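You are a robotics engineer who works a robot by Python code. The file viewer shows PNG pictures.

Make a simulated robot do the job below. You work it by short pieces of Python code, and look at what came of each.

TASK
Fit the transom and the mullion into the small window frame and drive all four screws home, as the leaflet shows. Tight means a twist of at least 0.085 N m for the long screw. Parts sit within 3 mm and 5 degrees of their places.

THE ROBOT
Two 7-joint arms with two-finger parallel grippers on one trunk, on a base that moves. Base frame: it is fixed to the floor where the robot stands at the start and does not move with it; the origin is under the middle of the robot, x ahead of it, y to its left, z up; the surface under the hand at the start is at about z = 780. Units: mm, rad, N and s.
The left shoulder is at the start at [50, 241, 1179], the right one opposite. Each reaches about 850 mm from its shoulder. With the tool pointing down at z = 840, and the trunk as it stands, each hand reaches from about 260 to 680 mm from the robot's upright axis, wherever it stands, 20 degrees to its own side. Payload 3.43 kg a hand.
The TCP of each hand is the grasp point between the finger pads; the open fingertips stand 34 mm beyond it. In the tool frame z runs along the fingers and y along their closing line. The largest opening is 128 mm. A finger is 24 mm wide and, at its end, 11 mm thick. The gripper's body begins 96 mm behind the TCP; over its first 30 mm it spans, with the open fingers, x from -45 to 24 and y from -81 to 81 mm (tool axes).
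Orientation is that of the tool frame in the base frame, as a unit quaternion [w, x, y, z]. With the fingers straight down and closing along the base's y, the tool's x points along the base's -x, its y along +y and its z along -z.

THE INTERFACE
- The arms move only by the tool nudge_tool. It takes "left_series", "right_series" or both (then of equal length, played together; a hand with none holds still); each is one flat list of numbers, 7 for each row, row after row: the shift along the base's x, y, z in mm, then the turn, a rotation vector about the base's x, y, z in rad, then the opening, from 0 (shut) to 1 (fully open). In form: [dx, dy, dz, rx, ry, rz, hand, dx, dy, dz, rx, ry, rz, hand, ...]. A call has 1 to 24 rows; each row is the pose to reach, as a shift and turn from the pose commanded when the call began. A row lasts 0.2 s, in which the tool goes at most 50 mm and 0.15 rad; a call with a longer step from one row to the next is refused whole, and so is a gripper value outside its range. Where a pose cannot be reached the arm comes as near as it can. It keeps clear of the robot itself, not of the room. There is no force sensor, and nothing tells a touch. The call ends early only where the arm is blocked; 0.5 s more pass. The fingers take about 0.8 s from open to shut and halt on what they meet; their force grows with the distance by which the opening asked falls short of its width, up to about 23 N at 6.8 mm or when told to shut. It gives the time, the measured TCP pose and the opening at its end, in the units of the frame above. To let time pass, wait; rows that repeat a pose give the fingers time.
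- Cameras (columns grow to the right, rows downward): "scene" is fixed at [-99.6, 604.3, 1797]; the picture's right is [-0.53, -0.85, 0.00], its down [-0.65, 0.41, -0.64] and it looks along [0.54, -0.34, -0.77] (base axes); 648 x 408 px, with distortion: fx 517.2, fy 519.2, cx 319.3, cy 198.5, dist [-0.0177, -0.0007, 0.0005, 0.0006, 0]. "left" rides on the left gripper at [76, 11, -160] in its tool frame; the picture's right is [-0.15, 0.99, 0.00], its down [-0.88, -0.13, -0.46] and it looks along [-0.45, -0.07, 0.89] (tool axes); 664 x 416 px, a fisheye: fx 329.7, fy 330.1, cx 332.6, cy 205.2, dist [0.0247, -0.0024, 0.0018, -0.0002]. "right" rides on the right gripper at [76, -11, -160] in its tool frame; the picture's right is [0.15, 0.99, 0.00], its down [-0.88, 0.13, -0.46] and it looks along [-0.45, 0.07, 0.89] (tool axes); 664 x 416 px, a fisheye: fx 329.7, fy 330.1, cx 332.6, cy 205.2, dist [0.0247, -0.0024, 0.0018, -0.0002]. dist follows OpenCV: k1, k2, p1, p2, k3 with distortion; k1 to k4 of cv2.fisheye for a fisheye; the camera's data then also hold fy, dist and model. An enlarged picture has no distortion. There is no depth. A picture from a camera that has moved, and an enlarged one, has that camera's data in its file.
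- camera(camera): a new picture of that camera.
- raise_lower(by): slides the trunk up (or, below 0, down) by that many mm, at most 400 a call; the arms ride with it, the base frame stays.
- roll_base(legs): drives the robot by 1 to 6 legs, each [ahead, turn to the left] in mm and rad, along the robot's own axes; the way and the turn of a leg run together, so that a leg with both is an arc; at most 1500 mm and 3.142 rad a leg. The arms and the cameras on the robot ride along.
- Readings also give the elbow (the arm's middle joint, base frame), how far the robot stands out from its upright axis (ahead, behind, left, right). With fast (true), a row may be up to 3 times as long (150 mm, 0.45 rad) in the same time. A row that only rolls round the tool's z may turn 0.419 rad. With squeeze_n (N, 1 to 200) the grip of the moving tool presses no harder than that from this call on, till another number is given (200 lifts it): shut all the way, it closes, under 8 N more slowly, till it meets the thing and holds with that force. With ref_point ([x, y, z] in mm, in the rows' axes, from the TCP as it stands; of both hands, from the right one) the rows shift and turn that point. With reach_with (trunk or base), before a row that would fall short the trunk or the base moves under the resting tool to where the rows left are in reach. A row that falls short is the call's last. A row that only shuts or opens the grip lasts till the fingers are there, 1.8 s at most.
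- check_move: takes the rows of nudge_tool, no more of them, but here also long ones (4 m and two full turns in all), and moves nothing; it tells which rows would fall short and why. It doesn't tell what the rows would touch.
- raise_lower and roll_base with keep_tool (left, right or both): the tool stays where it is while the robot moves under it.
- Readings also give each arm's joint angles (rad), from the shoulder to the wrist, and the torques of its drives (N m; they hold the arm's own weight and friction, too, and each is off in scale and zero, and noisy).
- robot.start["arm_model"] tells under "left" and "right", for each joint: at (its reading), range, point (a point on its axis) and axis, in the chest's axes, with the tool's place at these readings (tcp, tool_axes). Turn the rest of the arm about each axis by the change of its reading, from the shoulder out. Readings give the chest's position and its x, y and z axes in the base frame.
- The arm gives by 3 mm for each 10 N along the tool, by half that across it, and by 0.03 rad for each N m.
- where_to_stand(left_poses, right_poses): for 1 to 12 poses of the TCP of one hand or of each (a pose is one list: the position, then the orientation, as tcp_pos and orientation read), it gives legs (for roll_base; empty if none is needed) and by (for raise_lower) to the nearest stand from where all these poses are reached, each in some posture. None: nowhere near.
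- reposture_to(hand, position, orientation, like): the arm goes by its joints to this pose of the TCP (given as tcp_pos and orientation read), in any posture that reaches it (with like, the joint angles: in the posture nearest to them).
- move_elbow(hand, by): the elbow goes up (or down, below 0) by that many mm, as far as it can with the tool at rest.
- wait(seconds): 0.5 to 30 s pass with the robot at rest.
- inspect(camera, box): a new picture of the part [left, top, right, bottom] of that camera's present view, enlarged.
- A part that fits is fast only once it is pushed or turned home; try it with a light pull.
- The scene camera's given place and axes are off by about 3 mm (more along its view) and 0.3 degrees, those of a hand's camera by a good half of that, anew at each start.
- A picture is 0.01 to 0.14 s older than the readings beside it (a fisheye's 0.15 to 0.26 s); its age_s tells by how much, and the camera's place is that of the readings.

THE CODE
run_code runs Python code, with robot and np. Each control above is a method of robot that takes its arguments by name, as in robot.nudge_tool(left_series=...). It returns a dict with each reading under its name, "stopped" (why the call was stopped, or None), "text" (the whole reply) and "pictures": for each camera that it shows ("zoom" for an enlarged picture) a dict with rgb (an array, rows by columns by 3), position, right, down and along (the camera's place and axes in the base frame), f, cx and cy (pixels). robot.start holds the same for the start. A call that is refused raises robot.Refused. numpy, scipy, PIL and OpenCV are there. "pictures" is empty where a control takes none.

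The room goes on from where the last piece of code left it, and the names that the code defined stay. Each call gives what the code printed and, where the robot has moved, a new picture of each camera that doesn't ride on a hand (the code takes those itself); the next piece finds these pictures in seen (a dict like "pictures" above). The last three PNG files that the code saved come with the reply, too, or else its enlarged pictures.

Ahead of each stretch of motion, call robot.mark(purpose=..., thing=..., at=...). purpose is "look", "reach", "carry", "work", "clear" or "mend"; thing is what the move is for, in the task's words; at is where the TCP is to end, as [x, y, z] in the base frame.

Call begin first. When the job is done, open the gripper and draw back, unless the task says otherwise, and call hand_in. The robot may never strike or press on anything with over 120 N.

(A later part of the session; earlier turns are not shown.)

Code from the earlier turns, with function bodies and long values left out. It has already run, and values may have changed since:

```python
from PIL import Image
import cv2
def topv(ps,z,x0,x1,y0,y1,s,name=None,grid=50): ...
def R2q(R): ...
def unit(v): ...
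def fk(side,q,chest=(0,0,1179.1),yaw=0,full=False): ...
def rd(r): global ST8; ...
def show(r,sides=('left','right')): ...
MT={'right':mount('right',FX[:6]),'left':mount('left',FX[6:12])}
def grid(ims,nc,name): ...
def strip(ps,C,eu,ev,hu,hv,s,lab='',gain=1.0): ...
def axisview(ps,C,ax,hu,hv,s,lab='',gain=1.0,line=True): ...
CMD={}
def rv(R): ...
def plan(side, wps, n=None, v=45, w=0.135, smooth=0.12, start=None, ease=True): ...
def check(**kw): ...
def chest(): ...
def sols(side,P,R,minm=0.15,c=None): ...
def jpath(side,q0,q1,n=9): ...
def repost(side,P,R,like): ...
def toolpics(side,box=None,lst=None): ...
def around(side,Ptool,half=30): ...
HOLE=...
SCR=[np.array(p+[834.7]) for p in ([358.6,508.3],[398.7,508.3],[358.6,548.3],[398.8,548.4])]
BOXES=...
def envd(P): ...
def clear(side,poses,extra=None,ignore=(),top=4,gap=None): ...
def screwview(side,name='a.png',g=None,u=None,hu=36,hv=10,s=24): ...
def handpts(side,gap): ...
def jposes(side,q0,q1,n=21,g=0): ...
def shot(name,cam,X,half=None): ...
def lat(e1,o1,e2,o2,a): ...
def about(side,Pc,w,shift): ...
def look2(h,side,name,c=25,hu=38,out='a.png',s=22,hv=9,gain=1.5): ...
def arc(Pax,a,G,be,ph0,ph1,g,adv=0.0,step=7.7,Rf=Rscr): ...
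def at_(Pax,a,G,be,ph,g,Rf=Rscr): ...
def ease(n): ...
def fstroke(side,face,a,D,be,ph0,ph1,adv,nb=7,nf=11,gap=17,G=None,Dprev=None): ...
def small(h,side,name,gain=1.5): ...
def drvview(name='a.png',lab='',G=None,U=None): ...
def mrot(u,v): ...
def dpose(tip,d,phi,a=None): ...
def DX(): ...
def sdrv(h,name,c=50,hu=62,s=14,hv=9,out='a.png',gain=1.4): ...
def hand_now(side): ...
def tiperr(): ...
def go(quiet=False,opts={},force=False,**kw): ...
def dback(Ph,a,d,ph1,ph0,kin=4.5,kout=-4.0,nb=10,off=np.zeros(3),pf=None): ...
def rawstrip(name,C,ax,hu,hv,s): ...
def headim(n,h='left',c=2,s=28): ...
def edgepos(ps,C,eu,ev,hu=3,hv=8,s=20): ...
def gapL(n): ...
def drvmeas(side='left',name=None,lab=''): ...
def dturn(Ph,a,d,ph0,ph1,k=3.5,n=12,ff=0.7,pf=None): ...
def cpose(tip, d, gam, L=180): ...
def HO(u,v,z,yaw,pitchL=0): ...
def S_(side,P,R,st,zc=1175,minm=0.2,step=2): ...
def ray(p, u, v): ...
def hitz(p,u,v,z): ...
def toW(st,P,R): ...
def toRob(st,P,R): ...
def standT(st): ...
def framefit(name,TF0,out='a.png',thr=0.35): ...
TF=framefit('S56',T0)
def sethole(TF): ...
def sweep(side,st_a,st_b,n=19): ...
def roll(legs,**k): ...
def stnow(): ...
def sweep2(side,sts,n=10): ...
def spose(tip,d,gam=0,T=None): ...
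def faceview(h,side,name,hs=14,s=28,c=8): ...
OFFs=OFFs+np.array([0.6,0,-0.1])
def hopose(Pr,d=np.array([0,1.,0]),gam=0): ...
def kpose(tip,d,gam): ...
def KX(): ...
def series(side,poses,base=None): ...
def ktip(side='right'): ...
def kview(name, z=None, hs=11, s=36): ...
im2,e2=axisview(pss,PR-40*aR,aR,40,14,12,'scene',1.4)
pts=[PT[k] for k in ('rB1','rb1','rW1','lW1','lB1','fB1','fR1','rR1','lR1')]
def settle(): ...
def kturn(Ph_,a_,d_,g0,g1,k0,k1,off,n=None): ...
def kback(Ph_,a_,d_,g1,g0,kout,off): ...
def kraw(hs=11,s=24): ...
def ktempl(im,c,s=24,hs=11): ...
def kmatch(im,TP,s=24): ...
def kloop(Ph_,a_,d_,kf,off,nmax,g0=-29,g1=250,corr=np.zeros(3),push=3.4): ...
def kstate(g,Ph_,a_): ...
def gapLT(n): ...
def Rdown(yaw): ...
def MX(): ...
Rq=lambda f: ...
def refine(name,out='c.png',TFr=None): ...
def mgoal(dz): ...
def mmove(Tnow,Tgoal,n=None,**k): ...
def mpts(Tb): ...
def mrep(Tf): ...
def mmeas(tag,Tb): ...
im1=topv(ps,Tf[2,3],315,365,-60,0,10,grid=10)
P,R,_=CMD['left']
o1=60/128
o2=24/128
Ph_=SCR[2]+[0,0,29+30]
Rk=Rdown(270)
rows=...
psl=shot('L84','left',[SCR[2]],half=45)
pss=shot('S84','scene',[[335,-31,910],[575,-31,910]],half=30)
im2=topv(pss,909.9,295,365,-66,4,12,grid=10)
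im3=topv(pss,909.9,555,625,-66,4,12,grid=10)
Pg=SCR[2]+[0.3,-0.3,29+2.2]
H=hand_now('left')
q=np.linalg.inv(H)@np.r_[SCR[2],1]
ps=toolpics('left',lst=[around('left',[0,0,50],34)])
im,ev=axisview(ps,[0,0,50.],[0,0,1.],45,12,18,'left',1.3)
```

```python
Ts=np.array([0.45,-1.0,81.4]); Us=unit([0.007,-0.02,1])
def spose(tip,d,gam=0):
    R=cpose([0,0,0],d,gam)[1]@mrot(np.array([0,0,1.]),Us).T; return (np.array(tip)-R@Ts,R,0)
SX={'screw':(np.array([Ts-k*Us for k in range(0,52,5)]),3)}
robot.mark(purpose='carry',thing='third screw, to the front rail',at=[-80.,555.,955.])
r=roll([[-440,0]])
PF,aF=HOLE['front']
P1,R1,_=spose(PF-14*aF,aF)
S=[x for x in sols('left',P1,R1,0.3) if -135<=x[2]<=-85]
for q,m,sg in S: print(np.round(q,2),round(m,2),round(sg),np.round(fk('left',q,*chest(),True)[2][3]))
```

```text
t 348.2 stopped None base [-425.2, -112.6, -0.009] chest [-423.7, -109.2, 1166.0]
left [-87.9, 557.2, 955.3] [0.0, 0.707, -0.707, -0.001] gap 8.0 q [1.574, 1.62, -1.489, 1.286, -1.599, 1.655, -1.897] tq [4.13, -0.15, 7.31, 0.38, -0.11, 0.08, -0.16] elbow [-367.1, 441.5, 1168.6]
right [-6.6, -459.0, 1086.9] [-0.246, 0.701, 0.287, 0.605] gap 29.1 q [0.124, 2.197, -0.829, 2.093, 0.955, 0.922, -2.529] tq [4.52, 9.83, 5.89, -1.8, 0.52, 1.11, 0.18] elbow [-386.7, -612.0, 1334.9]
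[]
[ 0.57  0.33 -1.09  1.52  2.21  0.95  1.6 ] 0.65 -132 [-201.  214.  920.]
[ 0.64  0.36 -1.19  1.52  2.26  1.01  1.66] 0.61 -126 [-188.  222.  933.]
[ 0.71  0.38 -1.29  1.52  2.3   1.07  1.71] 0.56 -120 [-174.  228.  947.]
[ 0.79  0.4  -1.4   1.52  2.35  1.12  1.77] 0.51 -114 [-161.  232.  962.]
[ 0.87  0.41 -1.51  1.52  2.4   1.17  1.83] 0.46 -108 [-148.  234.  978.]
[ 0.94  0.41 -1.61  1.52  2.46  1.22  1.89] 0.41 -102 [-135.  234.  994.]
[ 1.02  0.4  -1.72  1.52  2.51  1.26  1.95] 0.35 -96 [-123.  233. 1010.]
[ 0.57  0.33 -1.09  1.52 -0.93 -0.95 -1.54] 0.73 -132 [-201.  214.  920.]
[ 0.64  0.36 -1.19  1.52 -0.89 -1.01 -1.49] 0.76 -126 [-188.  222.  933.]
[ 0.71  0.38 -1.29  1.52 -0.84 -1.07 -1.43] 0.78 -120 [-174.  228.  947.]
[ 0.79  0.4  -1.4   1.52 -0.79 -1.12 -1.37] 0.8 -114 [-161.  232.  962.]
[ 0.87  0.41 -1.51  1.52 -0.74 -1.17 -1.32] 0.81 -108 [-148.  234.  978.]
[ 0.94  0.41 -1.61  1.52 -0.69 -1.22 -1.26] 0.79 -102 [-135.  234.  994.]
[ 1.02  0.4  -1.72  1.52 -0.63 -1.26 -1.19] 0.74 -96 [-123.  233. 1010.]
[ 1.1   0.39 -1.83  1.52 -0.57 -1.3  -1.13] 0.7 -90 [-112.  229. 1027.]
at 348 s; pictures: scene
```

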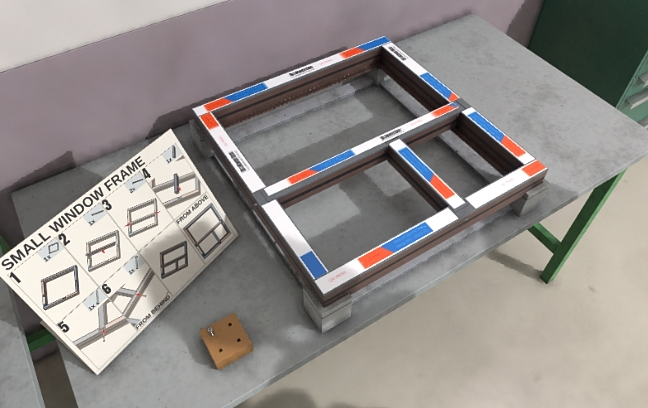

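```python
shot('S85','scene',pts,half=40); TF=framefit('S85',TF,out='c.png'); sethole(TF); PF,aF=HOLE['front']; print(PF)
P1,R1,_=spose(PF-22*aF,aF,-20)
q1=[q for q,m,sg in sols('left',P1,R1,0.3) if round(sg)==-114 and q[5]<0][0]; print(np.round(q1,2))
jp=jposes('left',ST8['left_joint angles'],q1,61); clear('left',jp,extra=SX,gap=9,top=5); jpath('left',ST8['left_joint angles'],q1)
pss=shot('S85b','scene',[PF],half=25); im=strip(pss,PF,[0,-1,0],[0,0,-1],14,14,24,'scene on the front face',1.3); Image.fromarray(im).save('a.png')
```

```text
dx,dy,yaw [-0.0246  0.8594  0.0003] [('rR1', 0.1), ('rB1', 0.06), ('lW2', 0.08), ('rb1', 0.17), ('lW1', 0.1), ('fW1', 0.03), ('fW2', 0.06), ('lB2', 0.02), ('rR2', 0.17), ('lB1', 0.0), ('lW4', 0.06), ('fB1', 0.04), ('fR1', 0.12), ('rB2', 0.08), ('fB2', 0.05), ('rW1', 0.23), ('fr2', 0.19), ('fR2', 0.12), ('fr1', 0.21), ('rW2', 0.14), ('lW3', 0.08), ('lR1', 0.16), ('rb2', 0.2)]
[308.9923 -31.3224 893.4   ]
[ 0.78  0.41 -1.41  1.55 -0.8  -1.14 -1.02]
[((-16.7, 33), ('screw', 'railF')), ((10.8, 36), ('finger', 'railF')), ((20.1, 44), ('screw', 'mullion')), ((21.3, 22), ('screw', 'postFL')), ((41.6, 24), ('finger', 'postFL'))]
[-90. 558. 956.] [-0.  0. -1.] wrist [ -89.  557. 1192.] elbow [-365.  442. 1168.]
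[ 38. 491. 933.] [ 0.26 -0.04 -0.96] wrist [ -25.  500. 1161.] elbow [-319.  438. 1163.]
[140. 391. 919.] [ 0.49 -0.18 -0.85] wrist [  25.  434. 1120.] elbow [-275.  426. 1149.]
[211. 278. 914.] [ 0.65 -0.35 -0.67] wrist [  57.  361. 1073.] elbow [-235.  408. 1127.]
[250. 170. 919.] [ 0.76 -0.48 -0.44] wrist [  71.  284. 1024.] elbow [-203.  383. 1099.]
[264.  83. 928.] [ 0.83 -0.51 -0.21] wrist [ 67. 204. 978.] elbow [-178.  353. 1066.]
[261.  24. 931.] [ 0.9  -0.43 -0.03] wrist [ 47. 124. 938.] elbow [-164.  318. 1030.]
[242. -12. 920.] [ 0.97 -0.25  0.05] wrist [ 14.  47. 909.] elbow [-159.  278.  994.]
[205. -31. 893.] [ 1.   -0.02  0.  ] wrist [-30. -26. 893.] elbow [-163.  235.  960.]
at 348 s; pictures: c.png, a.png
```

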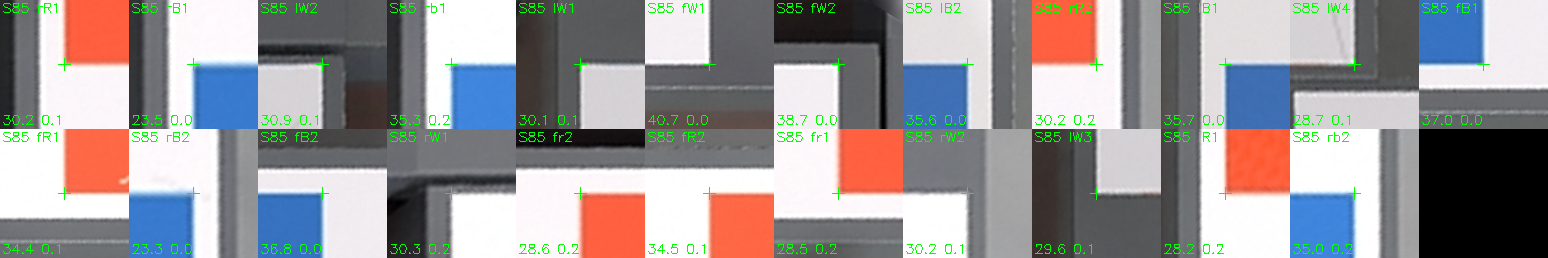

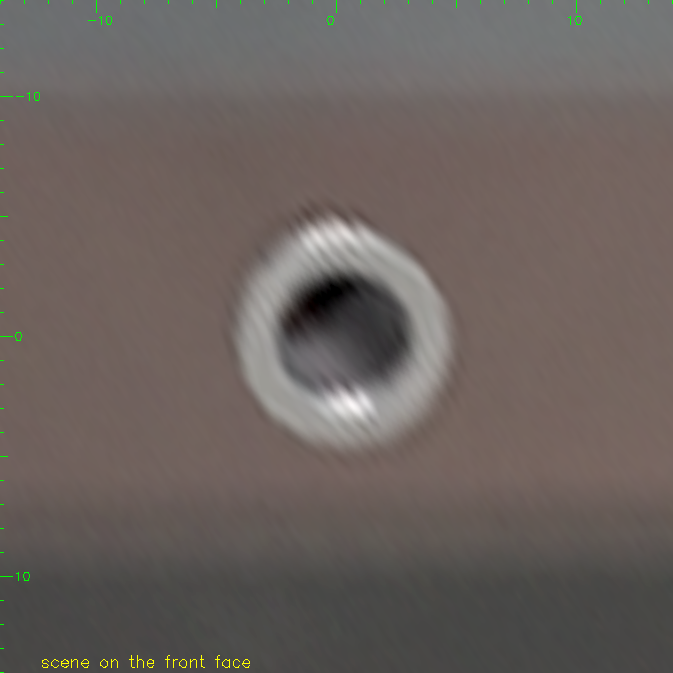

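```python
for back in (70,85,100):
    P1,R1,_=spose(PF-back*aF+[0,8,6],aF,-20)
    q1=[q for q,m,sg in sols('left',P1,R1,0.3) if round(sg)==-114 and q[5]<0][0]
    jp=jposes('left',ST8['left_joint angles'],q1,61); print(back,end=' '); clear('left',jp,extra=SX,gap=9,top=3)
P1,R1,_=spose(PF-100*aF+[0,8,6],aF,-20)
robot.mark(purpose='carry',thing='third screw, to the front rail',at=[float(v) for v in spose(PF-6*aF,aF,-20)[0]])
r=repost('left',P1,R1,q1)
r=go(left=plan('left',[spose(PF-40*aF,aF,-20),spose(PF-7*aF,aF,-20)],n=5)); settle()
H=hand_now('left'); print('tip',H[:3,:3]@Ts+H[:3,3]-PF)
im1=faceview('front','left','86'); pss=shot('S86','scene',[PF-15*aF],half=25); im2,e2=axisview(pss,PF-15*aF,aF,22,12,22,'scene',1.4); grid([im1,im2],2,'a.png'); print(e2)
```

```text
70 [((5.4, 37), ('screw', 'railF')), ((37.4, 35), ('finger', 'railF')), ((39.0, 22), ('screw', 'postFL'))]
85 [((14.1, 37), ('screw', 'railF')), ((43.9, 22), ('screw', 'postFL')), ((44.8, 35), ('finger', 'railF'))]
100 [((22.6, 36), ('screw', 'railF')), ((47.7, 21), ('screw', 'postFL')), ((52.2, 34), ('finger', 'railF'))]
Traceback (most recent call last):
  File "code195", line 7, in <module>
    r=repost('left',P1,R1,q1)
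  File "code30", line 5, in repost
    r=robot.reposture_to(hand=side,position=[float(v) for v in P],orientation=R2q(R),like=[float(v) for v in like]); rd(r)
Refused: it found no way there; nothing moved
at 348 s; pictures: scene
```

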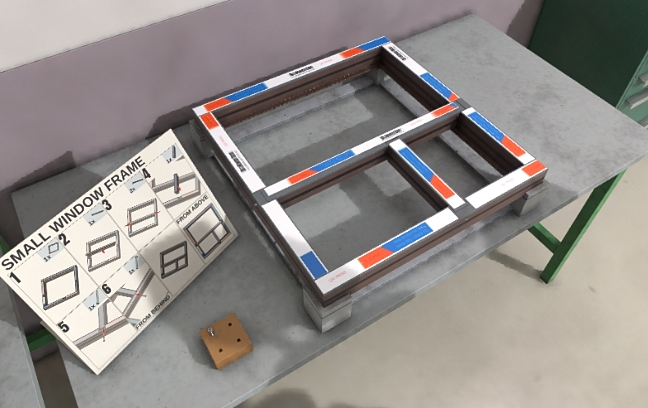

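```python
P1,R1,_=spose(PF-60*aF+[0,4,3],aF,-20)
q1=[q for q,m,sg in sols('left',P1,R1,0.3) if round(sg)==-114 and q[5]<0][0]
jp=jposes('left',ST8['left_joint angles'],q1,9); e0=CMD['left'][0]-jp[0][0]
wps=[(P+e0*(1-s)+np.array([-60,0,10])*np.sin(np.pi*s),R,0) for (P,R,_),s in zip(jp[1:],np.linspace(0,1,9)[1:])]+[spose(PF-7*aF,aF,-20)]
rows=plan('left',wps,n=22,smooth=0.03)
print(max(np.linalg.norm(B[0]-A[0]) for A,B in zip(rows[:-1],rows[1:])),max(np.linalg.norm(rv(B[1]@A[1].T)) for A,B in zip(rows[:-1],rows[1:])))
clear('left',rows[:-3],extra=SX,gap=9,top=3); print([np.round(P+R@Ts-PF,1) for P,R,_ in rows[-5:]])
c=check(left=rows)
```

```text
50.84794917689255 0.1525438475306781
[((46.9, 17), ('screw', 'railF')), ((84.1, 14), ('finger', 'railF')), ((85.5, 17), ('screw', 'mullion'))]
[array([-46.7,  -1.7,  34.3]), array([-51.7,   0.5,  22. ]), array([-55.3,   2.8,   8.7]), array([-27.2,   1.5,   1.2]), array([-7., -0.,  0.])]
left hand would fall short: row 18, 19, 20, 21, 22 (row 18: the arm would meet the robot's body; short by 6.0 mm and 0.07 rad; another posture of the arm reaches the last pose; with reach_with the robot looks for a place from which the rows are in reach)
at 348 s; pictures: scene
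```

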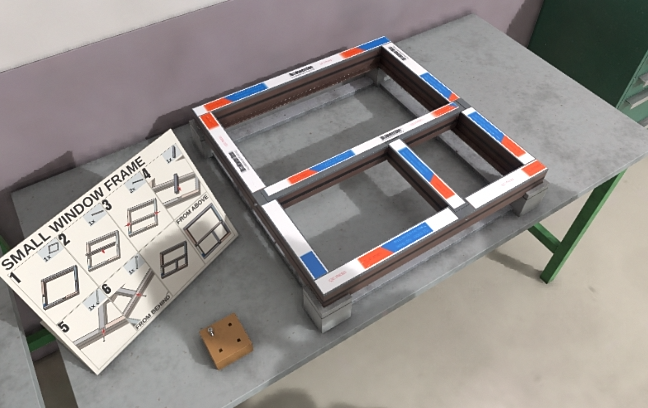

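```python
robot.mark(purpose='carry',thing='third screw, to the front rail',at=[float(v) for v in spose(PF-7*aF,aF,-20)[0]])
r=go(left=plan('left',wps[:4],n=12,smooth=0.05),opts=dict(fast=True))
for back in (30,45,60):
    P1,R1,_=spose(PF-back*aF+[0,0,1],aF,-20)
    q1=[q for q,m,sg in sols('left',P1,R1,0.3) if round(sg)==-108 and q[5]<0][0]
    jp=jposes('left',ST8['left_joint angles'],q1,61); print(back,end=' '); clear('left',jp,extra=SX,gap=9,top=3)
jpath('left',ST8['left_joint angles'],q1)
```

```text
left t 351.7 pos [171.6, 157.5, 926.2] err [-2.2  0.3  1.4] [ 0.0023 -0.     -0.0019] gap 8.0 q [1.269, 1.223, -1.651, 1.761, -1.653, 0.108, -0.981] tq [8.68, 1.73, 8.06, 1.52, 0.0, -1.56, -0.15] elbow [-252.0, 412.6, 1129.8] chest [-423.6, -110.8, 1167.5]
30 [((20.2, 56), ('screw', 'railF')), ((58.7, 54), ('screw', 'mullion')), ((59.9, 49), ('finger', 'railF'))]
45 [((33.5, 55), ('screw', 'railF')), ((71.9, 53), ('screw', 'mullion')), ((72.0, 48), ('finger', 'railF'))]
60 [((46.6, 54), ('screw', 'railF')), ((83.5, 46), ('finger', 'railF')), ((84.8, 52), ('screw', 'mullion'))]
[172. 157. 926.] [ 0.75 -0.5  -0.43] wrist [  -5.  276. 1027.] elbow [-252.  414. 1129.]
[180. 102. 938.] [ 0.76 -0.59 -0.28] wrist [   1.  241. 1005.] elbow [-229.  401. 1114.]
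[186.  58. 951.] [ 0.77 -0.62 -0.14] wrist [  3. 204. 984.] elbow [-209.  385. 1096.]
[190.  25. 960.] [ 0.8  -0.6  -0.01] wrist [  0. 166. 964.] elbow [-193.  367. 1077.]
[193.   3. 964.] [ 0.84 -0.53  0.08] wrist [ -6. 128. 945.] elbow [-179.  347. 1057.]
[194. -12. 960.] [ 0.89 -0.43  0.13] wrist [-17.  89. 928.] elbow [-169.  325. 1036.]
[192. -21. 946.] [ 0.94 -0.3   0.14] wrist [-31.  50. 914.] elbow [-162.  301. 1015.]
[184. -26. 924.] [ 0.98 -0.16  0.09] wrist [-48.  12. 902.] elbow [-159.  276.  995.]
[167. -31. 894.] [ 1.   -0.02  0.  ] wrist [-68. -26. 894.] elbow [-159.  249.  975.]
at 352 s; pictures: scene
```

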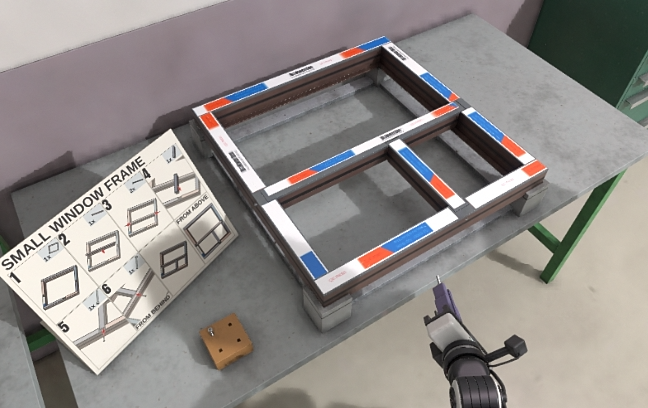

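```python
P1,R1,_=spose(PF-32*aF+[0,0,1],aF,-20)
q1=[q for q,m,sg in sols('left',P1,R1,0.3) if round(sg)==-108 and q[5]<0][0]
r=repost('left',P1,R1,q1)
H=hand_now('left'); et=H[:3,:3]@Ts+H[:3,3]-(P1+R1@Ts); OFFs=-et*[0,1,1]; print(et)
r=go(left=plan('left',[spose(PF-6*aF+OFFs,aF,-20)],n=3)); settle()
H=hand_now('left'); print('tip',H[:3,:3]@Ts+H[:3,3]-PF)
im1=faceview('front','left','86'); pss=shot('S86','scene',[PF-15*aF],half=25); im2,e2=axisview(pss,PF-15*aF,aF,22,12,22,'scene',1.4); grid([im1,im2],2,'a.png'); print(e2)
```

```text
Traceback (most recent call last):
  File "code198", line 3, in <module>
    r=repost('left',P1,R1,q1)
  File "code30", line 5, in repost
    r=robot.reposture_to(hand=side,position=[float(v) for v in P],orientation=R2q(R),like=[float(v) for v in like]); rd(r)
Refused: it found no way there; nothing moved
at 352 s; pictures: scene
```

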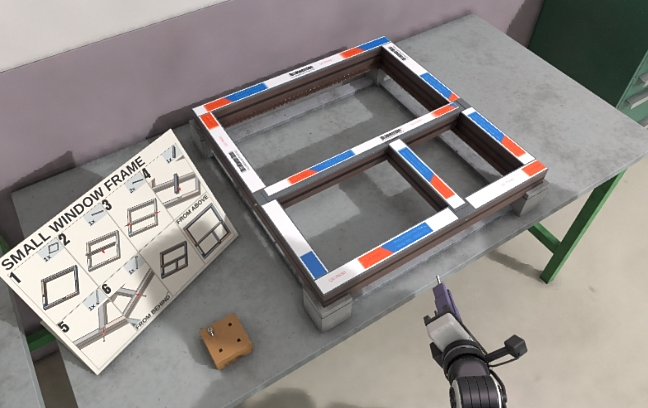

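```python
endp=spose(PF-7*aF,aF,-20)
def trypath(nm,wps,n=None):
    rows=plan('left',wps,n=n,smooth=0.05); c=robot.check_move(left_series=series('left',rows)); print(nm,len(rows),c['text'][:260]); return rows
trypath('straight',[spose(PF-40*aF,aF,-20),endp])
jp=jposes('left',ST8['left_joint angles'],q1,5); trypath('joint-like',[(P,R,0) for P,R,_ in jp[1:]]+[endp])
for g_ in (0,30,60,-60):
    trypath('gam %d'%g_,[spose(PF-40*aF,aF,g_),spose(PF-7*aF,aF,g_)])
print(robot.where_to_stand(left_poses=[list(map(float,endp[0]))+R2q(endp[1])])['text'])
```

```text
straight 13 left hand would fall short: row 9, 10, 11, 12, 13 (row 9: the arm would meet the robot's body; short by 8.0 mm and 0.07 rad; another posture of the arm reaches the last pose; with reach_with the robot looks for a place from which the rows are in reach)
joint-like 14 left hand would fall short: row 11, 12, 13, 14 (row 11: the arm would meet the robot's body; short by 19.0 mm and 0.14 rad; another posture of the arm reaches the last pose; with reach_with the robot looks for a place from which the rows are in reach)
gam 0 11 left hand would fall short: row 7, 8, 9, 10, 11 (row 7: the arm would meet the robot's body; short by 5.0 mm and 0.035 rad; another posture of the arm reaches the last pose; with reach_with the robot looks for a place from which the rows are in reach)
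gam 30 9 left hand would fall short: row 6, 7, 8, 9 (row 6: the arm would meet the robot's body; short by 28.0 mm and 0.122 rad; another posture of the arm reaches the last pose; with reach_with the robot looks for a place from which the rows are in reach)
gam 60 7 left hand would fall short: row 4, 5, 6, 7 (row 4: the arm would meet the robot's body; short by 22.0 mm and 0.07 rad; another posture of the arm reaches the last pose; with reach_with the robot looks for a place from which the rows are in reach)
gam -60 18 left hand would fall short: row 13, 14, 15, 16, 17, 18 (row 13: the arm would meet the robot's body; short by 6.0 mm and 0.07 rad; another posture of the arm reaches the last pose; with reach_with the robot looks for a place from which the rows are in reach)
legs: []
by: 0.0
at 352 s; pictures: scene
```

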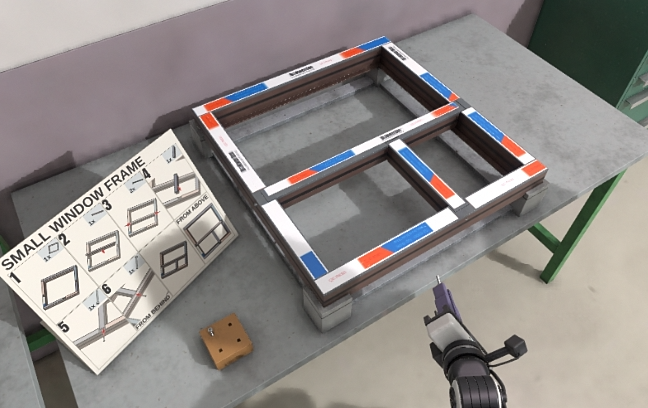

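```python
def probe(d,g_=-20):
    jp=jposes('left',ST8['left_joint angles'],q1,5); wps=[(P+np.array(d)*s,R,0) for (P,R,_),s in zip(jp[1:],(0.25,0.5,0.75,1))]
    rows=plan('left',wps,n=14,smooth=0.03); c=robot.check_move(left_series=series('left',rows)); print(d,c['text'][:130])
for d in ([0,0,0],[0,60,0],[0,120,0],[0,0,60],[0,0,120],[50,0,0],[-60,0,0],[0,-60,0]): probe(d)
print(ST8['stands out'],ST8['trunk travel left (down, up)'])
```

```text
[0, 0, 0] left hand would fall short: row 11, 12, 13, 14 (row 11: the arm would meet the robot's body; short by 11.0 mm and 0.087 rad; anoth
[0, 60, 0] every row is in reach
[0, 120, 0] every row is in reach
[0, 0, 60] left hand would fall short: row 11, 12, 13, 14 (row 11: the arm would meet the robot's body; short by 11.0 mm and 0.122 rad; anoth
[0, 0, 120] left hand would fall short: row 11, 12, 13, 14 (row 11: the arm would meet the robot's body; short by 8.0 mm and 0.122 rad; anothe
[50, 0, 0] every row is in reach
[-60, 0, 0] left hand would fall short: row 11, 12, 13, 14 (row 11: the arm would meet the robot's body; short by 16.0 mm and 0.122 rad; anoth
[0, -60, 0] left hand would fall short: row 10, 11, 12, 13, 14 (row 10: the arm would meet the robot's body; short by 6.0 mm and 0.052 rad; an
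[632.0, 280.0, 587.0, 571.0] [-337.0, 64.0]
at 352 s; pictures: scene
```

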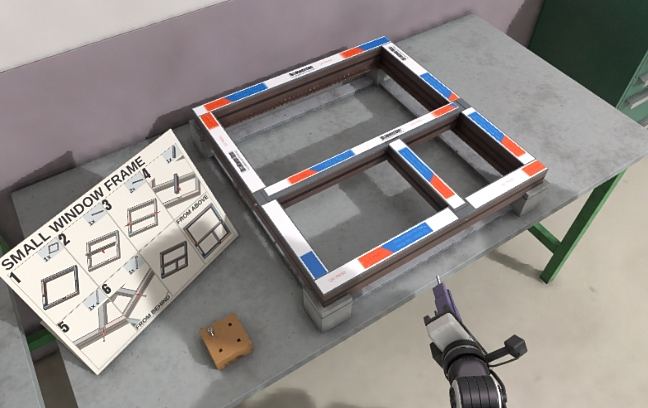

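```python
q0=np.array(ST8['left_joint angles']); qa=q0.copy(); qa[5]=-0.35; qa[:4]=q0[:4]+0.15*(q1[:4]-q0[:4]); qb=q0+0.45*(q1-q0); qb[5]=-0.65
e0=CMD['left'][0]-fk('left',q0,*chest())[0]
jp=jposes('left',q0,qa,5)[1:]+jposes('left',qa,qb,5)[1:]; rows=[(P+e0,R,0) for P,R,_ in jp]
print([np.round(P) for P,R,_ in rows]); print(max(np.linalg.norm(rv(B[1]@A[1].T)) for A,B in zip(rows[:-1],rows[1:])))
clear('left',rows,extra=SX,gap=9,top=3)
def after(rows,wps,n=None):
    r2=plan('left',wps,n=n,smooth=0.05,start=rows[-1]); c=robot.check_move(left_series=series('left',rows+r2)); print(len(rows+r2),c['text'][:200]); return r2
r2=after(rows,[spose(PF-45*aF+[0,0,4],aF,-20),endp])
```

```text
[array([183., 139., 943.]), array([190., 123., 961.]), array([195., 108., 981.]), array([ 198.,   96., 1001.]), array([ 202.,   77., 1002.]), array([ 207.,   61., 1002.]), array([212.,  48., 999.]), array([217.,  37., 993.])]
0.13926657575809964
[((59.3, 0), ('screw', 'railF')), ((90.8, 0), ('finger', 'railF')), ((111.8, 7), ('screw', 'mullion'))]
16 every row is in reach
at 352 s; pictures: scene
```

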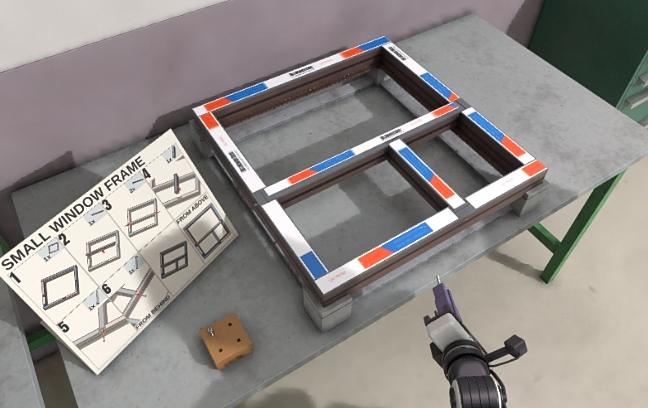

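```python
clear('left',r2[:-2],extra=SX,gap=9,top=3); print([np.round(P+R@Ts-PF,1) for P,R,_ in r2])
robot.mark(purpose='carry',thing='third screw, to the front rail',at=[float(v) for v in endp[0]])
r=go(left=rows+r2); settle()
H=hand_now('left'); print('tip',H[:3,:3]@Ts+H[:3,3]-PF)
im1=faceview('front','left','86'); pss=shot('S86','scene',[PF-15*aF],half=25); im2,e2=axisview(pss,PF-15*aF,aF,22,12,22,'scene',1.4); grid([im1,im2],2,'a.png'); print(e2)
```

```text
[((37.9, 4), ('screw', 'railF')), ((76.0, 4), ('screw', 'mullion')), ((76.9, 3), ('finger', 'railF'))]
[array([-22.6,  28.8, 103.7]), array([-25.5,  23.7,  87.2]), array([-28.9,  18.7,  70. ]), array([-32.8,  13.7,  52. ]), array([-37.2,   8.4,  33.4]), array([-42.2,   2.9,  14.2]), array([-24.2,  -0. ,   1.8]), array([-7., -0.,  0.])]
left t 355.3 pos [220.9, -30.2, 894.2] err [0.3 0.6 0.9] [-0.0019  0.0018  0.0039] gap 8.0 q [0.557, 0.305, -1.04, 1.491, -0.958, -0.909, -1.196] tq [9.11, -0.22, 5.13, 6.51, -0.76, -0.07, -0.18] elbow [-203.9, 205.3, 917.2] chest [-424.1, -110.7, 1165.9]
tip [-7.0497  0.9645  0.4343]
[ 0.001  -0.8167  0.5771]
at 356 s; pictures: scene, a.png
```

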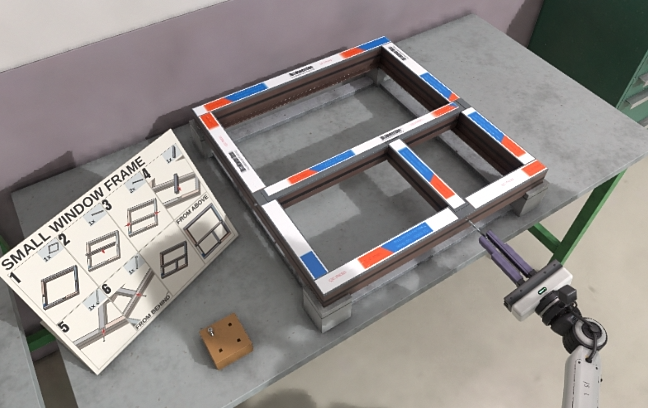

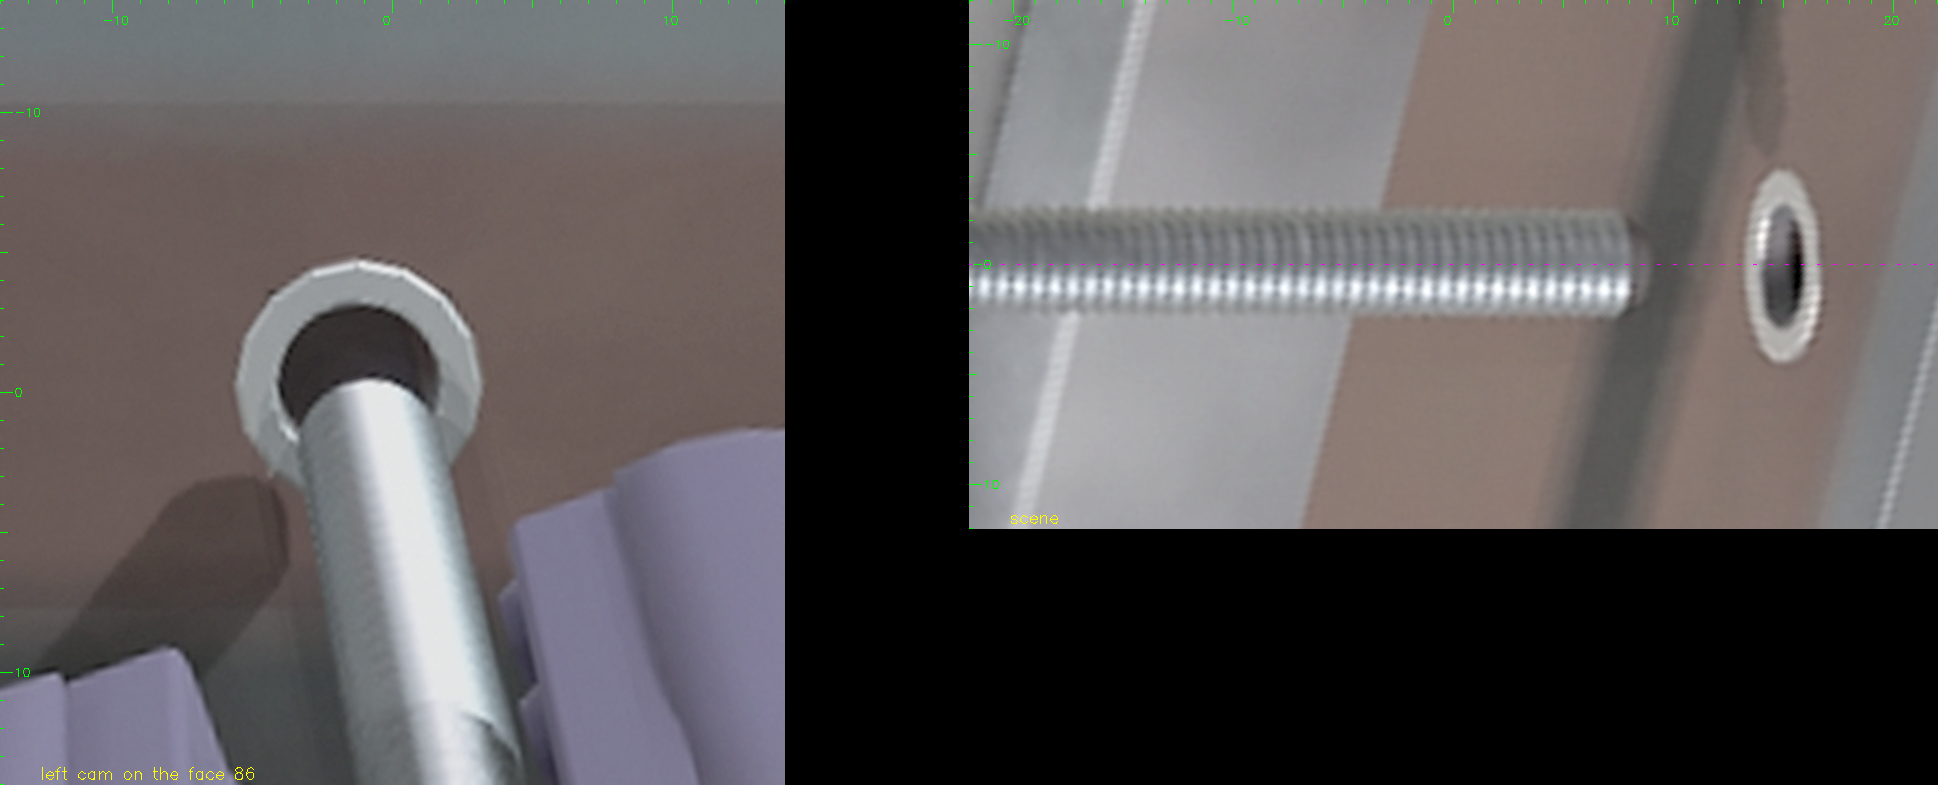

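```python
import inspect as _i
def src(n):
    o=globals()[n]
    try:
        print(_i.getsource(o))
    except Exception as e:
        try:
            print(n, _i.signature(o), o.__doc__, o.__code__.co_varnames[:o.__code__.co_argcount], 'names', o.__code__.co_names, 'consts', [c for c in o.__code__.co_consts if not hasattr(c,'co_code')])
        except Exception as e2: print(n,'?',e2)
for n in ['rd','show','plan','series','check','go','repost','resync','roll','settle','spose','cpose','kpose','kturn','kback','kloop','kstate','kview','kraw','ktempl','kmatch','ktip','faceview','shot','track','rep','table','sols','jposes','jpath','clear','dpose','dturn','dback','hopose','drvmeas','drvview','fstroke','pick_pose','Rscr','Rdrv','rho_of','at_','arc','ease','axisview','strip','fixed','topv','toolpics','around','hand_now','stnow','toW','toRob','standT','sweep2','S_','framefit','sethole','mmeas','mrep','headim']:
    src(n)
```

```text
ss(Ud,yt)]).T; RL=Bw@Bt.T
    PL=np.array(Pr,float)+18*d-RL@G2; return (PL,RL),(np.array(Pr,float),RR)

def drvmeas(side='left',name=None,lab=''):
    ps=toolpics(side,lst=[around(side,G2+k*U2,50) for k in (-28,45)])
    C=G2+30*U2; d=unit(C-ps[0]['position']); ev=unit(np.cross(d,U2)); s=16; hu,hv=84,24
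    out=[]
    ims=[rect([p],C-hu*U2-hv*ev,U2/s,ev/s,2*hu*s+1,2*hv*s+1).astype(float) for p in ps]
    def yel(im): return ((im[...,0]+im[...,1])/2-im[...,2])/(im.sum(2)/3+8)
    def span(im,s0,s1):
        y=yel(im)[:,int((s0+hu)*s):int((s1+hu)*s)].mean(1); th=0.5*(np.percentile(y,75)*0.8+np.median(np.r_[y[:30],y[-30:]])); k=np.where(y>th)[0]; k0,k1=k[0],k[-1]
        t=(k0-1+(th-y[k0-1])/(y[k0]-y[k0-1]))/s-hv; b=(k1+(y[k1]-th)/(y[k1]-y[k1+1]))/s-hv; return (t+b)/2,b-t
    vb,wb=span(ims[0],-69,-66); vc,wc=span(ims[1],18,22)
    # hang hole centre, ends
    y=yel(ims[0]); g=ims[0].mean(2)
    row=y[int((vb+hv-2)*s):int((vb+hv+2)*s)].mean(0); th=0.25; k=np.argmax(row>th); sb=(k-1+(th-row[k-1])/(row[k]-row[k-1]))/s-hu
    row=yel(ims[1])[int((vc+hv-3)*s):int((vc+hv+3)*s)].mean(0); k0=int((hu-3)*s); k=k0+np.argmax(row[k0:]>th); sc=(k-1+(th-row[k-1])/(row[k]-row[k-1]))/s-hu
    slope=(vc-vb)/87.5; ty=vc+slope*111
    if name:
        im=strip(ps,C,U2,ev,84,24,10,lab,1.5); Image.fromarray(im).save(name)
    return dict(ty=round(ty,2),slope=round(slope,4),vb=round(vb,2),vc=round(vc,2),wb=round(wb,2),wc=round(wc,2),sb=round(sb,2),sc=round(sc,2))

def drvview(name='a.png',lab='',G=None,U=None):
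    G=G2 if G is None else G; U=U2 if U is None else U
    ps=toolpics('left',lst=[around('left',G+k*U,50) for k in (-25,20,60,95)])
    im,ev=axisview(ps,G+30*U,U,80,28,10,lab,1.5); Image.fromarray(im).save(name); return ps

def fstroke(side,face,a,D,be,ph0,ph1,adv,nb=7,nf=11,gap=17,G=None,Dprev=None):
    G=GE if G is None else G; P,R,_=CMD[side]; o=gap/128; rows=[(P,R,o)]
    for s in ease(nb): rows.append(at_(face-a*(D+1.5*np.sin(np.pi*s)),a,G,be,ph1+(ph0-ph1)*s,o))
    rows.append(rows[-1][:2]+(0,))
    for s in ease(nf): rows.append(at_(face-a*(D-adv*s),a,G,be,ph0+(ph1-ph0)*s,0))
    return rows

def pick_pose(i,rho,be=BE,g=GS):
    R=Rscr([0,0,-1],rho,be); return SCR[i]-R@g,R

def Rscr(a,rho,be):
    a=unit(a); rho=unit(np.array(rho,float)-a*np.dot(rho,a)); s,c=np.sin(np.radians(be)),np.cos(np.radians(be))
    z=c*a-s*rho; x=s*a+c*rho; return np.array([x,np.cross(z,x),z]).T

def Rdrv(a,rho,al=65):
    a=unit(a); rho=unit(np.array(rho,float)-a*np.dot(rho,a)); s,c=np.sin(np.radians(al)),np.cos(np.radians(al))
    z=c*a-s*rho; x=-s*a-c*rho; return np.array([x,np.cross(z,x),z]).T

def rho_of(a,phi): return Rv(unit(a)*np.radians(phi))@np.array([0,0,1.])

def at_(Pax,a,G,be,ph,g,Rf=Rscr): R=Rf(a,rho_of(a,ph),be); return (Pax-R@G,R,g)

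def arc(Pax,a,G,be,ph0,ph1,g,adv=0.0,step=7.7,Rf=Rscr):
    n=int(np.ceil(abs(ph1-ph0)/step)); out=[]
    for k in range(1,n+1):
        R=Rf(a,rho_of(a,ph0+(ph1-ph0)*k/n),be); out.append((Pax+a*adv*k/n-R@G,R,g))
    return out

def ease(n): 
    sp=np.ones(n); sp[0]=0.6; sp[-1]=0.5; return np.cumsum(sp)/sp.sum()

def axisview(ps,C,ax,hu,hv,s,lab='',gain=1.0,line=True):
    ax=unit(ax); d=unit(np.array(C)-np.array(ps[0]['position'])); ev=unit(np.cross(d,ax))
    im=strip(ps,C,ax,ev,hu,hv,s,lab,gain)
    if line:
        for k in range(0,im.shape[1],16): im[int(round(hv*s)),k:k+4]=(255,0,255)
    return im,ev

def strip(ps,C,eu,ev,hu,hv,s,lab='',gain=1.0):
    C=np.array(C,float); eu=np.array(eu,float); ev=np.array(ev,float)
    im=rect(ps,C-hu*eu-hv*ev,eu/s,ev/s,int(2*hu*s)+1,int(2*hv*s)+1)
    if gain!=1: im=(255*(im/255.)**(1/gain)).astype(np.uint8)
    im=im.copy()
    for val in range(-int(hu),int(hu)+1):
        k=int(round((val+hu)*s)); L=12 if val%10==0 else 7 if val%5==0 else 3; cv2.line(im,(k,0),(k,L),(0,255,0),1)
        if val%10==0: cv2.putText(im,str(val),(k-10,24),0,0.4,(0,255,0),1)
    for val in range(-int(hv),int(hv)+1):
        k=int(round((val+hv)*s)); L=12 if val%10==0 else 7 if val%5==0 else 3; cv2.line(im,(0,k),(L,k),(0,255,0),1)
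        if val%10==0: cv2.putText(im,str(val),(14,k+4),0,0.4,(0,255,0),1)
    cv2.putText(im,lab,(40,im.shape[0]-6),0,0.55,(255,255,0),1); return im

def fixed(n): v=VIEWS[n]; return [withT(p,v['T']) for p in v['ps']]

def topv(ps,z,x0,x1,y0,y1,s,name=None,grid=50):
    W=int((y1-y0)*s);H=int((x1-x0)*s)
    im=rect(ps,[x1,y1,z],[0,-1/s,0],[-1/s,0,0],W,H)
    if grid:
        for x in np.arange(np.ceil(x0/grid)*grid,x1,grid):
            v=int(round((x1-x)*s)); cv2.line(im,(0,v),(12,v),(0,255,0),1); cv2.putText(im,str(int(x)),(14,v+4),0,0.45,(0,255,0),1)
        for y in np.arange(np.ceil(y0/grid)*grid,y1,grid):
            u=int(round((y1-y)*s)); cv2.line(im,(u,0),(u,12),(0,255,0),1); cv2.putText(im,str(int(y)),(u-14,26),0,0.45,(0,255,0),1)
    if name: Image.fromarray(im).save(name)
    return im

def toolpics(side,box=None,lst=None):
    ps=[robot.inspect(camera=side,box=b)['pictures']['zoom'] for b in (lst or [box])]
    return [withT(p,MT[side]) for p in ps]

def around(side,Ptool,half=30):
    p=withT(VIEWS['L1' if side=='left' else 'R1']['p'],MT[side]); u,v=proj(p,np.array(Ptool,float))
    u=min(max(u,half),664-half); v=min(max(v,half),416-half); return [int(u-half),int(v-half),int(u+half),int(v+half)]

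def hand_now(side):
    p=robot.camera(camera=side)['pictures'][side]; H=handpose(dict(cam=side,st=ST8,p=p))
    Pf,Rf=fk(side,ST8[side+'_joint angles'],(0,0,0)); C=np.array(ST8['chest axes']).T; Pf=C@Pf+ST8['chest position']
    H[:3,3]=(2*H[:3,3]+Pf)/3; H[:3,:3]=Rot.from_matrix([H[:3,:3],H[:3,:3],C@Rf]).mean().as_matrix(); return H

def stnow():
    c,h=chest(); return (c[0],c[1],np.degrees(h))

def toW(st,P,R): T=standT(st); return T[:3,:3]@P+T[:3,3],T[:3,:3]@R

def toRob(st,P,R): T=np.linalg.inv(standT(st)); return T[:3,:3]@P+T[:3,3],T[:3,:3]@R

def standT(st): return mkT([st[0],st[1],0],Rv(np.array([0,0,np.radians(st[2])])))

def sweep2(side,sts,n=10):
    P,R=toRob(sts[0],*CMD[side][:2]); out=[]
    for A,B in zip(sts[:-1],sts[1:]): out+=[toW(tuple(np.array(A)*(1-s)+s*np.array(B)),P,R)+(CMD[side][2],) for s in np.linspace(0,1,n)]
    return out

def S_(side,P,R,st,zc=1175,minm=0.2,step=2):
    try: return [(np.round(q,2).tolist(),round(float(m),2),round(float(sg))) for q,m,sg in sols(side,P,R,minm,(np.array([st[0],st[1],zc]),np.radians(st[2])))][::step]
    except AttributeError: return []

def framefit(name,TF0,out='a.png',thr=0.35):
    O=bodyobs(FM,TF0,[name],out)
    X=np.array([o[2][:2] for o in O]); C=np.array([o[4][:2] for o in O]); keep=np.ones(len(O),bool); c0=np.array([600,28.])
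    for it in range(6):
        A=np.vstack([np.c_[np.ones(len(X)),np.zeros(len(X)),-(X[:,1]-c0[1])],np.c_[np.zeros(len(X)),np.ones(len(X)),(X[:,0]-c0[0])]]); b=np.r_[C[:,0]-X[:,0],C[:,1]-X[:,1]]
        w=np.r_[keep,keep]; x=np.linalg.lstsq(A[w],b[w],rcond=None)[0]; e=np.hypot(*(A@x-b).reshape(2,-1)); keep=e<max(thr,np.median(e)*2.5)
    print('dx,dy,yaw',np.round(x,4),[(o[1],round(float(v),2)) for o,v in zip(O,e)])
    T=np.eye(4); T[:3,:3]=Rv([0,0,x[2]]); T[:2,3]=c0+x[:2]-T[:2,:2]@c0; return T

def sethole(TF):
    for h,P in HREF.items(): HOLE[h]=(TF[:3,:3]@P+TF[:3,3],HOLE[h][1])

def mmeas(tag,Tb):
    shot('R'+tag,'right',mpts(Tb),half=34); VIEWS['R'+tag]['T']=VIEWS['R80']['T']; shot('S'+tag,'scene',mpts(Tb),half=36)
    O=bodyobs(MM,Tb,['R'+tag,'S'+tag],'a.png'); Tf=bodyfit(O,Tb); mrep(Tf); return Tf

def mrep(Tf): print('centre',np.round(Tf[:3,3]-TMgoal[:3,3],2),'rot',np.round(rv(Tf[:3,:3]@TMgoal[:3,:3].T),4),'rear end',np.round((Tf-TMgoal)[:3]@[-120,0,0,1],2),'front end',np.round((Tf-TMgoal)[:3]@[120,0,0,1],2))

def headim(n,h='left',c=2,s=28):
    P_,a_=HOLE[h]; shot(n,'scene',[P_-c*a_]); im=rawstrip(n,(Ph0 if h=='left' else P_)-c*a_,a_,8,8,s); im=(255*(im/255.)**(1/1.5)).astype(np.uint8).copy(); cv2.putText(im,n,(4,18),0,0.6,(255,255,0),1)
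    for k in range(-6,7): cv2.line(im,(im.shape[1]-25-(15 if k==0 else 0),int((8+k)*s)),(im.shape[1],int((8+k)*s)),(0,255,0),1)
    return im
at 356 s; pictures: none, as the robot has not moved
```

```python
rows=[spose(PF+k*aF,aF,-20) for k in (-3,1,5,9)]
robot.mark(purpose='carry',thing='front screw, into its hole',at=[float(v) for v in rows[-1][0]])
r=go(left=rows); r=settle(); show(r,('left',))
H=hand_now('left'); print('tip',np.round(H[:3,:3]@Ts+H[:3,3]-PF,2))
ps=shot('S87','scene',[PF-20*aF,PF+20*aF],half=30)
im1,_=axisview(ps,PF-10*aF,aF,45,20,12,'S87',1.4)
im2=faceview('front','left','87',hs=14,s=17)
grid([im1,im2],2,'a.png')
```

```text
left t 357.0 pos [236.1, -30.3, 892.7] err [-0.5  0.5 -0.6] [-0.0036 -0.0004 -0.    ] gap 8.0 q [0.585, 0.286, -1.035, 1.429, -0.96, -0.88, -1.176] tq [9.83, -0.61, 5.13, 6.01, -0.82, 0.0, -0.11] elbow [-196.1, 201.0, 920.7] chest [-424.1, -110.6, 1165.9]
t 357.5 stopped None base [-427.0, -114.2, -0.005] chest [-424.1, -110.6, 1165.9]
left [236.4, -30.2, 892.4] [0.131, 0.697, 0.117, 0.695] gap 8.0 q [0.586, 0.286, -1.035, 1.429, -0.96, -0.878, -1.176] tq [9.86, -0.4, 5.0, 6.41, -0.83, -0.17, -0.14] elbow [-196.1, 201.0, 920.7]
tip [ 8.86  0.23 -0.56]
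at 357 s; pictures: scene
```

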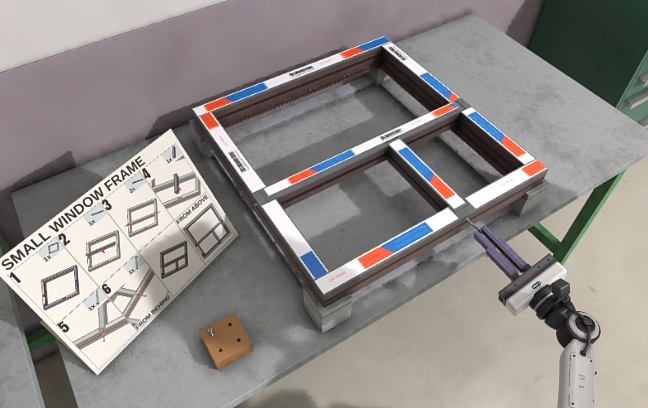

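```python
Image.fromarray(im1).save('a.png'); Image.fromarray(im2).save('b.png'); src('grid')
```

```text
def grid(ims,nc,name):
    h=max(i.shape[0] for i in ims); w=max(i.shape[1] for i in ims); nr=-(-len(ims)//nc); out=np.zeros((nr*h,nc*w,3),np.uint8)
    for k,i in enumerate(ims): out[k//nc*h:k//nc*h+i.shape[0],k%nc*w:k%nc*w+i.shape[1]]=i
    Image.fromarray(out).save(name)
at 357 s; pictures: a.png, b.png
```

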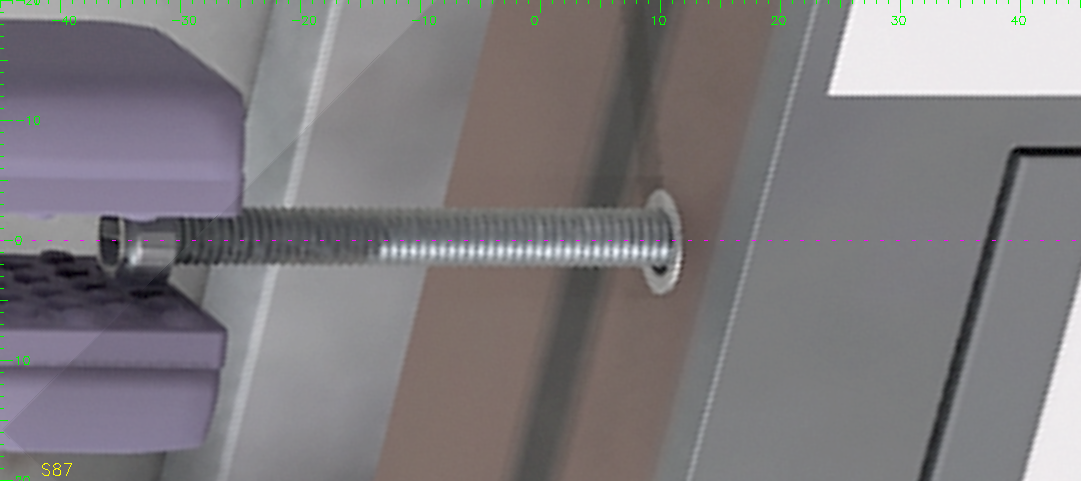

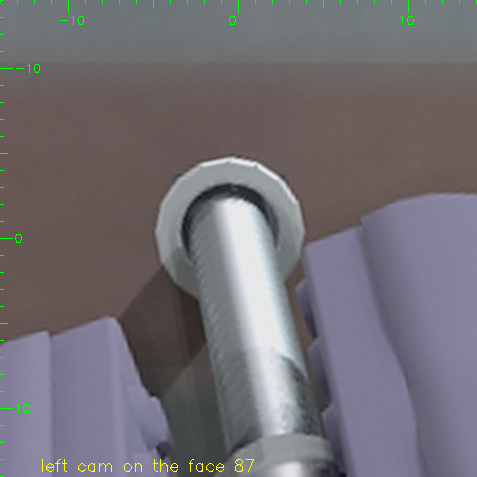

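```python
rows=[spose(PF+k*aF,aF,-20) for k in (16,26,35,39,41)]
robot.mark(purpose='carry',thing='front screw, into its hole',at=[float(v) for v in rows[-1][0]])
r=go(left=rows); r=settle(); show(r,('left',))
H=hand_now('left'); print('tip',np.round(H[:3,:3]@Ts+H[:3,3]-PF,2))
ps=shot('S88','scene',[PF-10*aF,PF+25*aF],half=30)
im1,_=axisview(ps,PF+5*aF,aF,45,20,12,'S88',1.4)
im2=faceview('front','left','88',hs=14,s=17)
Image.fromarray(im1).save('a.png'); Image.fromarray(im2).save('b.png')
```

```text
left t 358.7 pos [266.3, -31.0, 892.3] err [-2.3 -0.3 -1. ] [-0.0036  0.0001  0.0028] gap 8.0 q [0.648, 0.239, -1.023, 1.292, -0.972, -0.815, -1.127] tq [10.68, -1.19, 4.94, 6.06, -0.75, -0.08, -0.15] elbow [-184.0, 187.2, 927.3] chest [-424.1, -110.6, 1165.9]
t 359.2 stopped None base [-427.0, -114.2, -0.005] chest [-424.1, -110.6, 1165.9]
left [266.3, -31.1, 892.3] [0.131, 0.698, 0.117, 0.695] gap 8.0 q [0.648, 0.239, -1.023, 1.293, -0.97, -0.815, -1.129] tq [10.44, -0.52, 5.01, 6.28, -0.75, -0.23, -0.15] elbow [-184.0, 187.2, 927.3]
tip [38.58  0.11 -0.87]
at 359 s; pictures: scene, a.png, b.png
```

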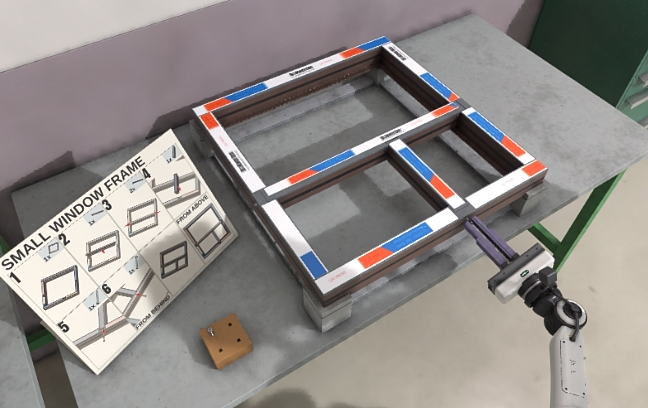

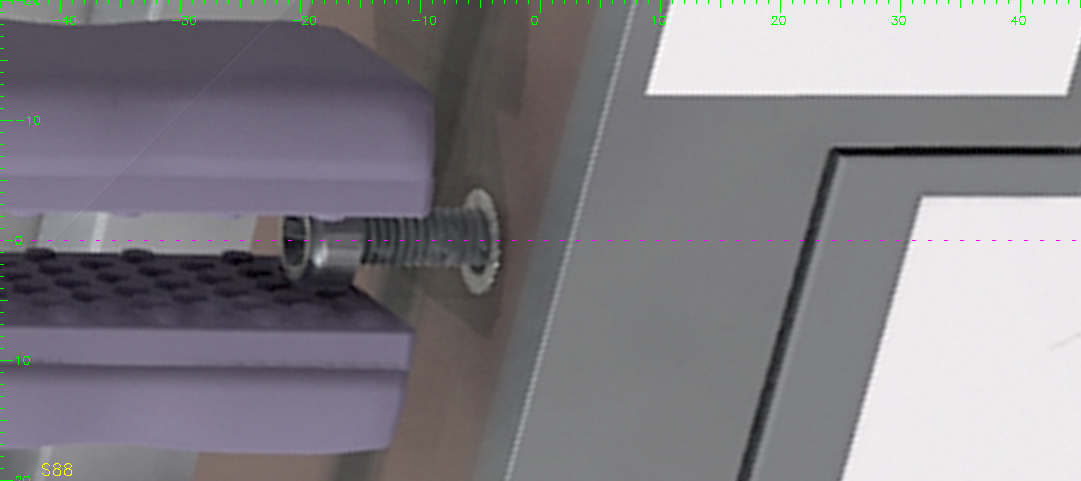

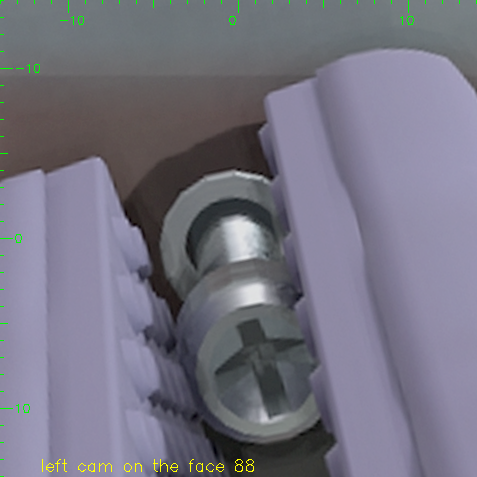

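```python
rows=[spose(PF+k*aF,aF,-20) for k in (44.5,46.5)]
rows+=[spose(PF+(46.5+0.4*s)*aF,aF,-20+100*s) for s in ease(6)]
robot.mark(purpose='work',thing='front screw, start its thread by hand',at=[float(v) for v in rows[-1][0]])
clear('left',rows,gap=8)
r=go(left=rows,opts=dict(fast=True)); r=settle(); show(r,('left',))
H=hand_now('left'); print('tip',np.round(H[:3,:3]@Ts+H[:3,3]-PF,2))
ps=shot('S89','scene',[PF-10*aF,PF+25*aF],half=30)
im1,_=axisview(ps,PF+5*aF,aF,45,20,12,'S89',1.4)
im2=faceview('front','left','89',hs=14,s=17,c=4)
Image.fromarray(im1).save('a.png'); Image.fromarray(im2).save('b.png')
```

```text
[((0.2, 7), ('finger', 'railF')), ((40.1, 7), ('finger', 'mullion')), ((87.9, 6), ('body', 'table')), ((89.5, 5), ('finger', 'table'))]
left t 361.1 pos [271.4, -31.6, 895.5] err [-3.1 -0.2  1.5] [ 0.0003 -0.0001  0.0036] gap 8.0 q [0.918, 0.302, -1.447, 1.272, -0.707, -1.033, -2.686] tq [12.16, 0.57, 6.6, 2.91, -0.58, -0.57, -0.17] elbow [-131.9, 202.6, 983.1] chest [-425.0, -110.8, 1165.3]
t 361.6 stopped None base [-427.0, -114.2, -0.005] chest [-424.9, -110.7, 1165.3]
left [271.4, -31.6, 895.5] [-0.452, 0.548, -0.457, 0.535] gap 8.0 q [0.918, 0.302, -1.447, 1.274, -0.707, -1.033, -2.686] tq [12.05, 0.34, 6.95, 2.65, -0.63, -0.49, -0.13] elbow [-131.9, 202.6, 983.1]
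tip [44.   -0.27  0.33]
at 362 s; pictures: scene, a.png, b.png
```

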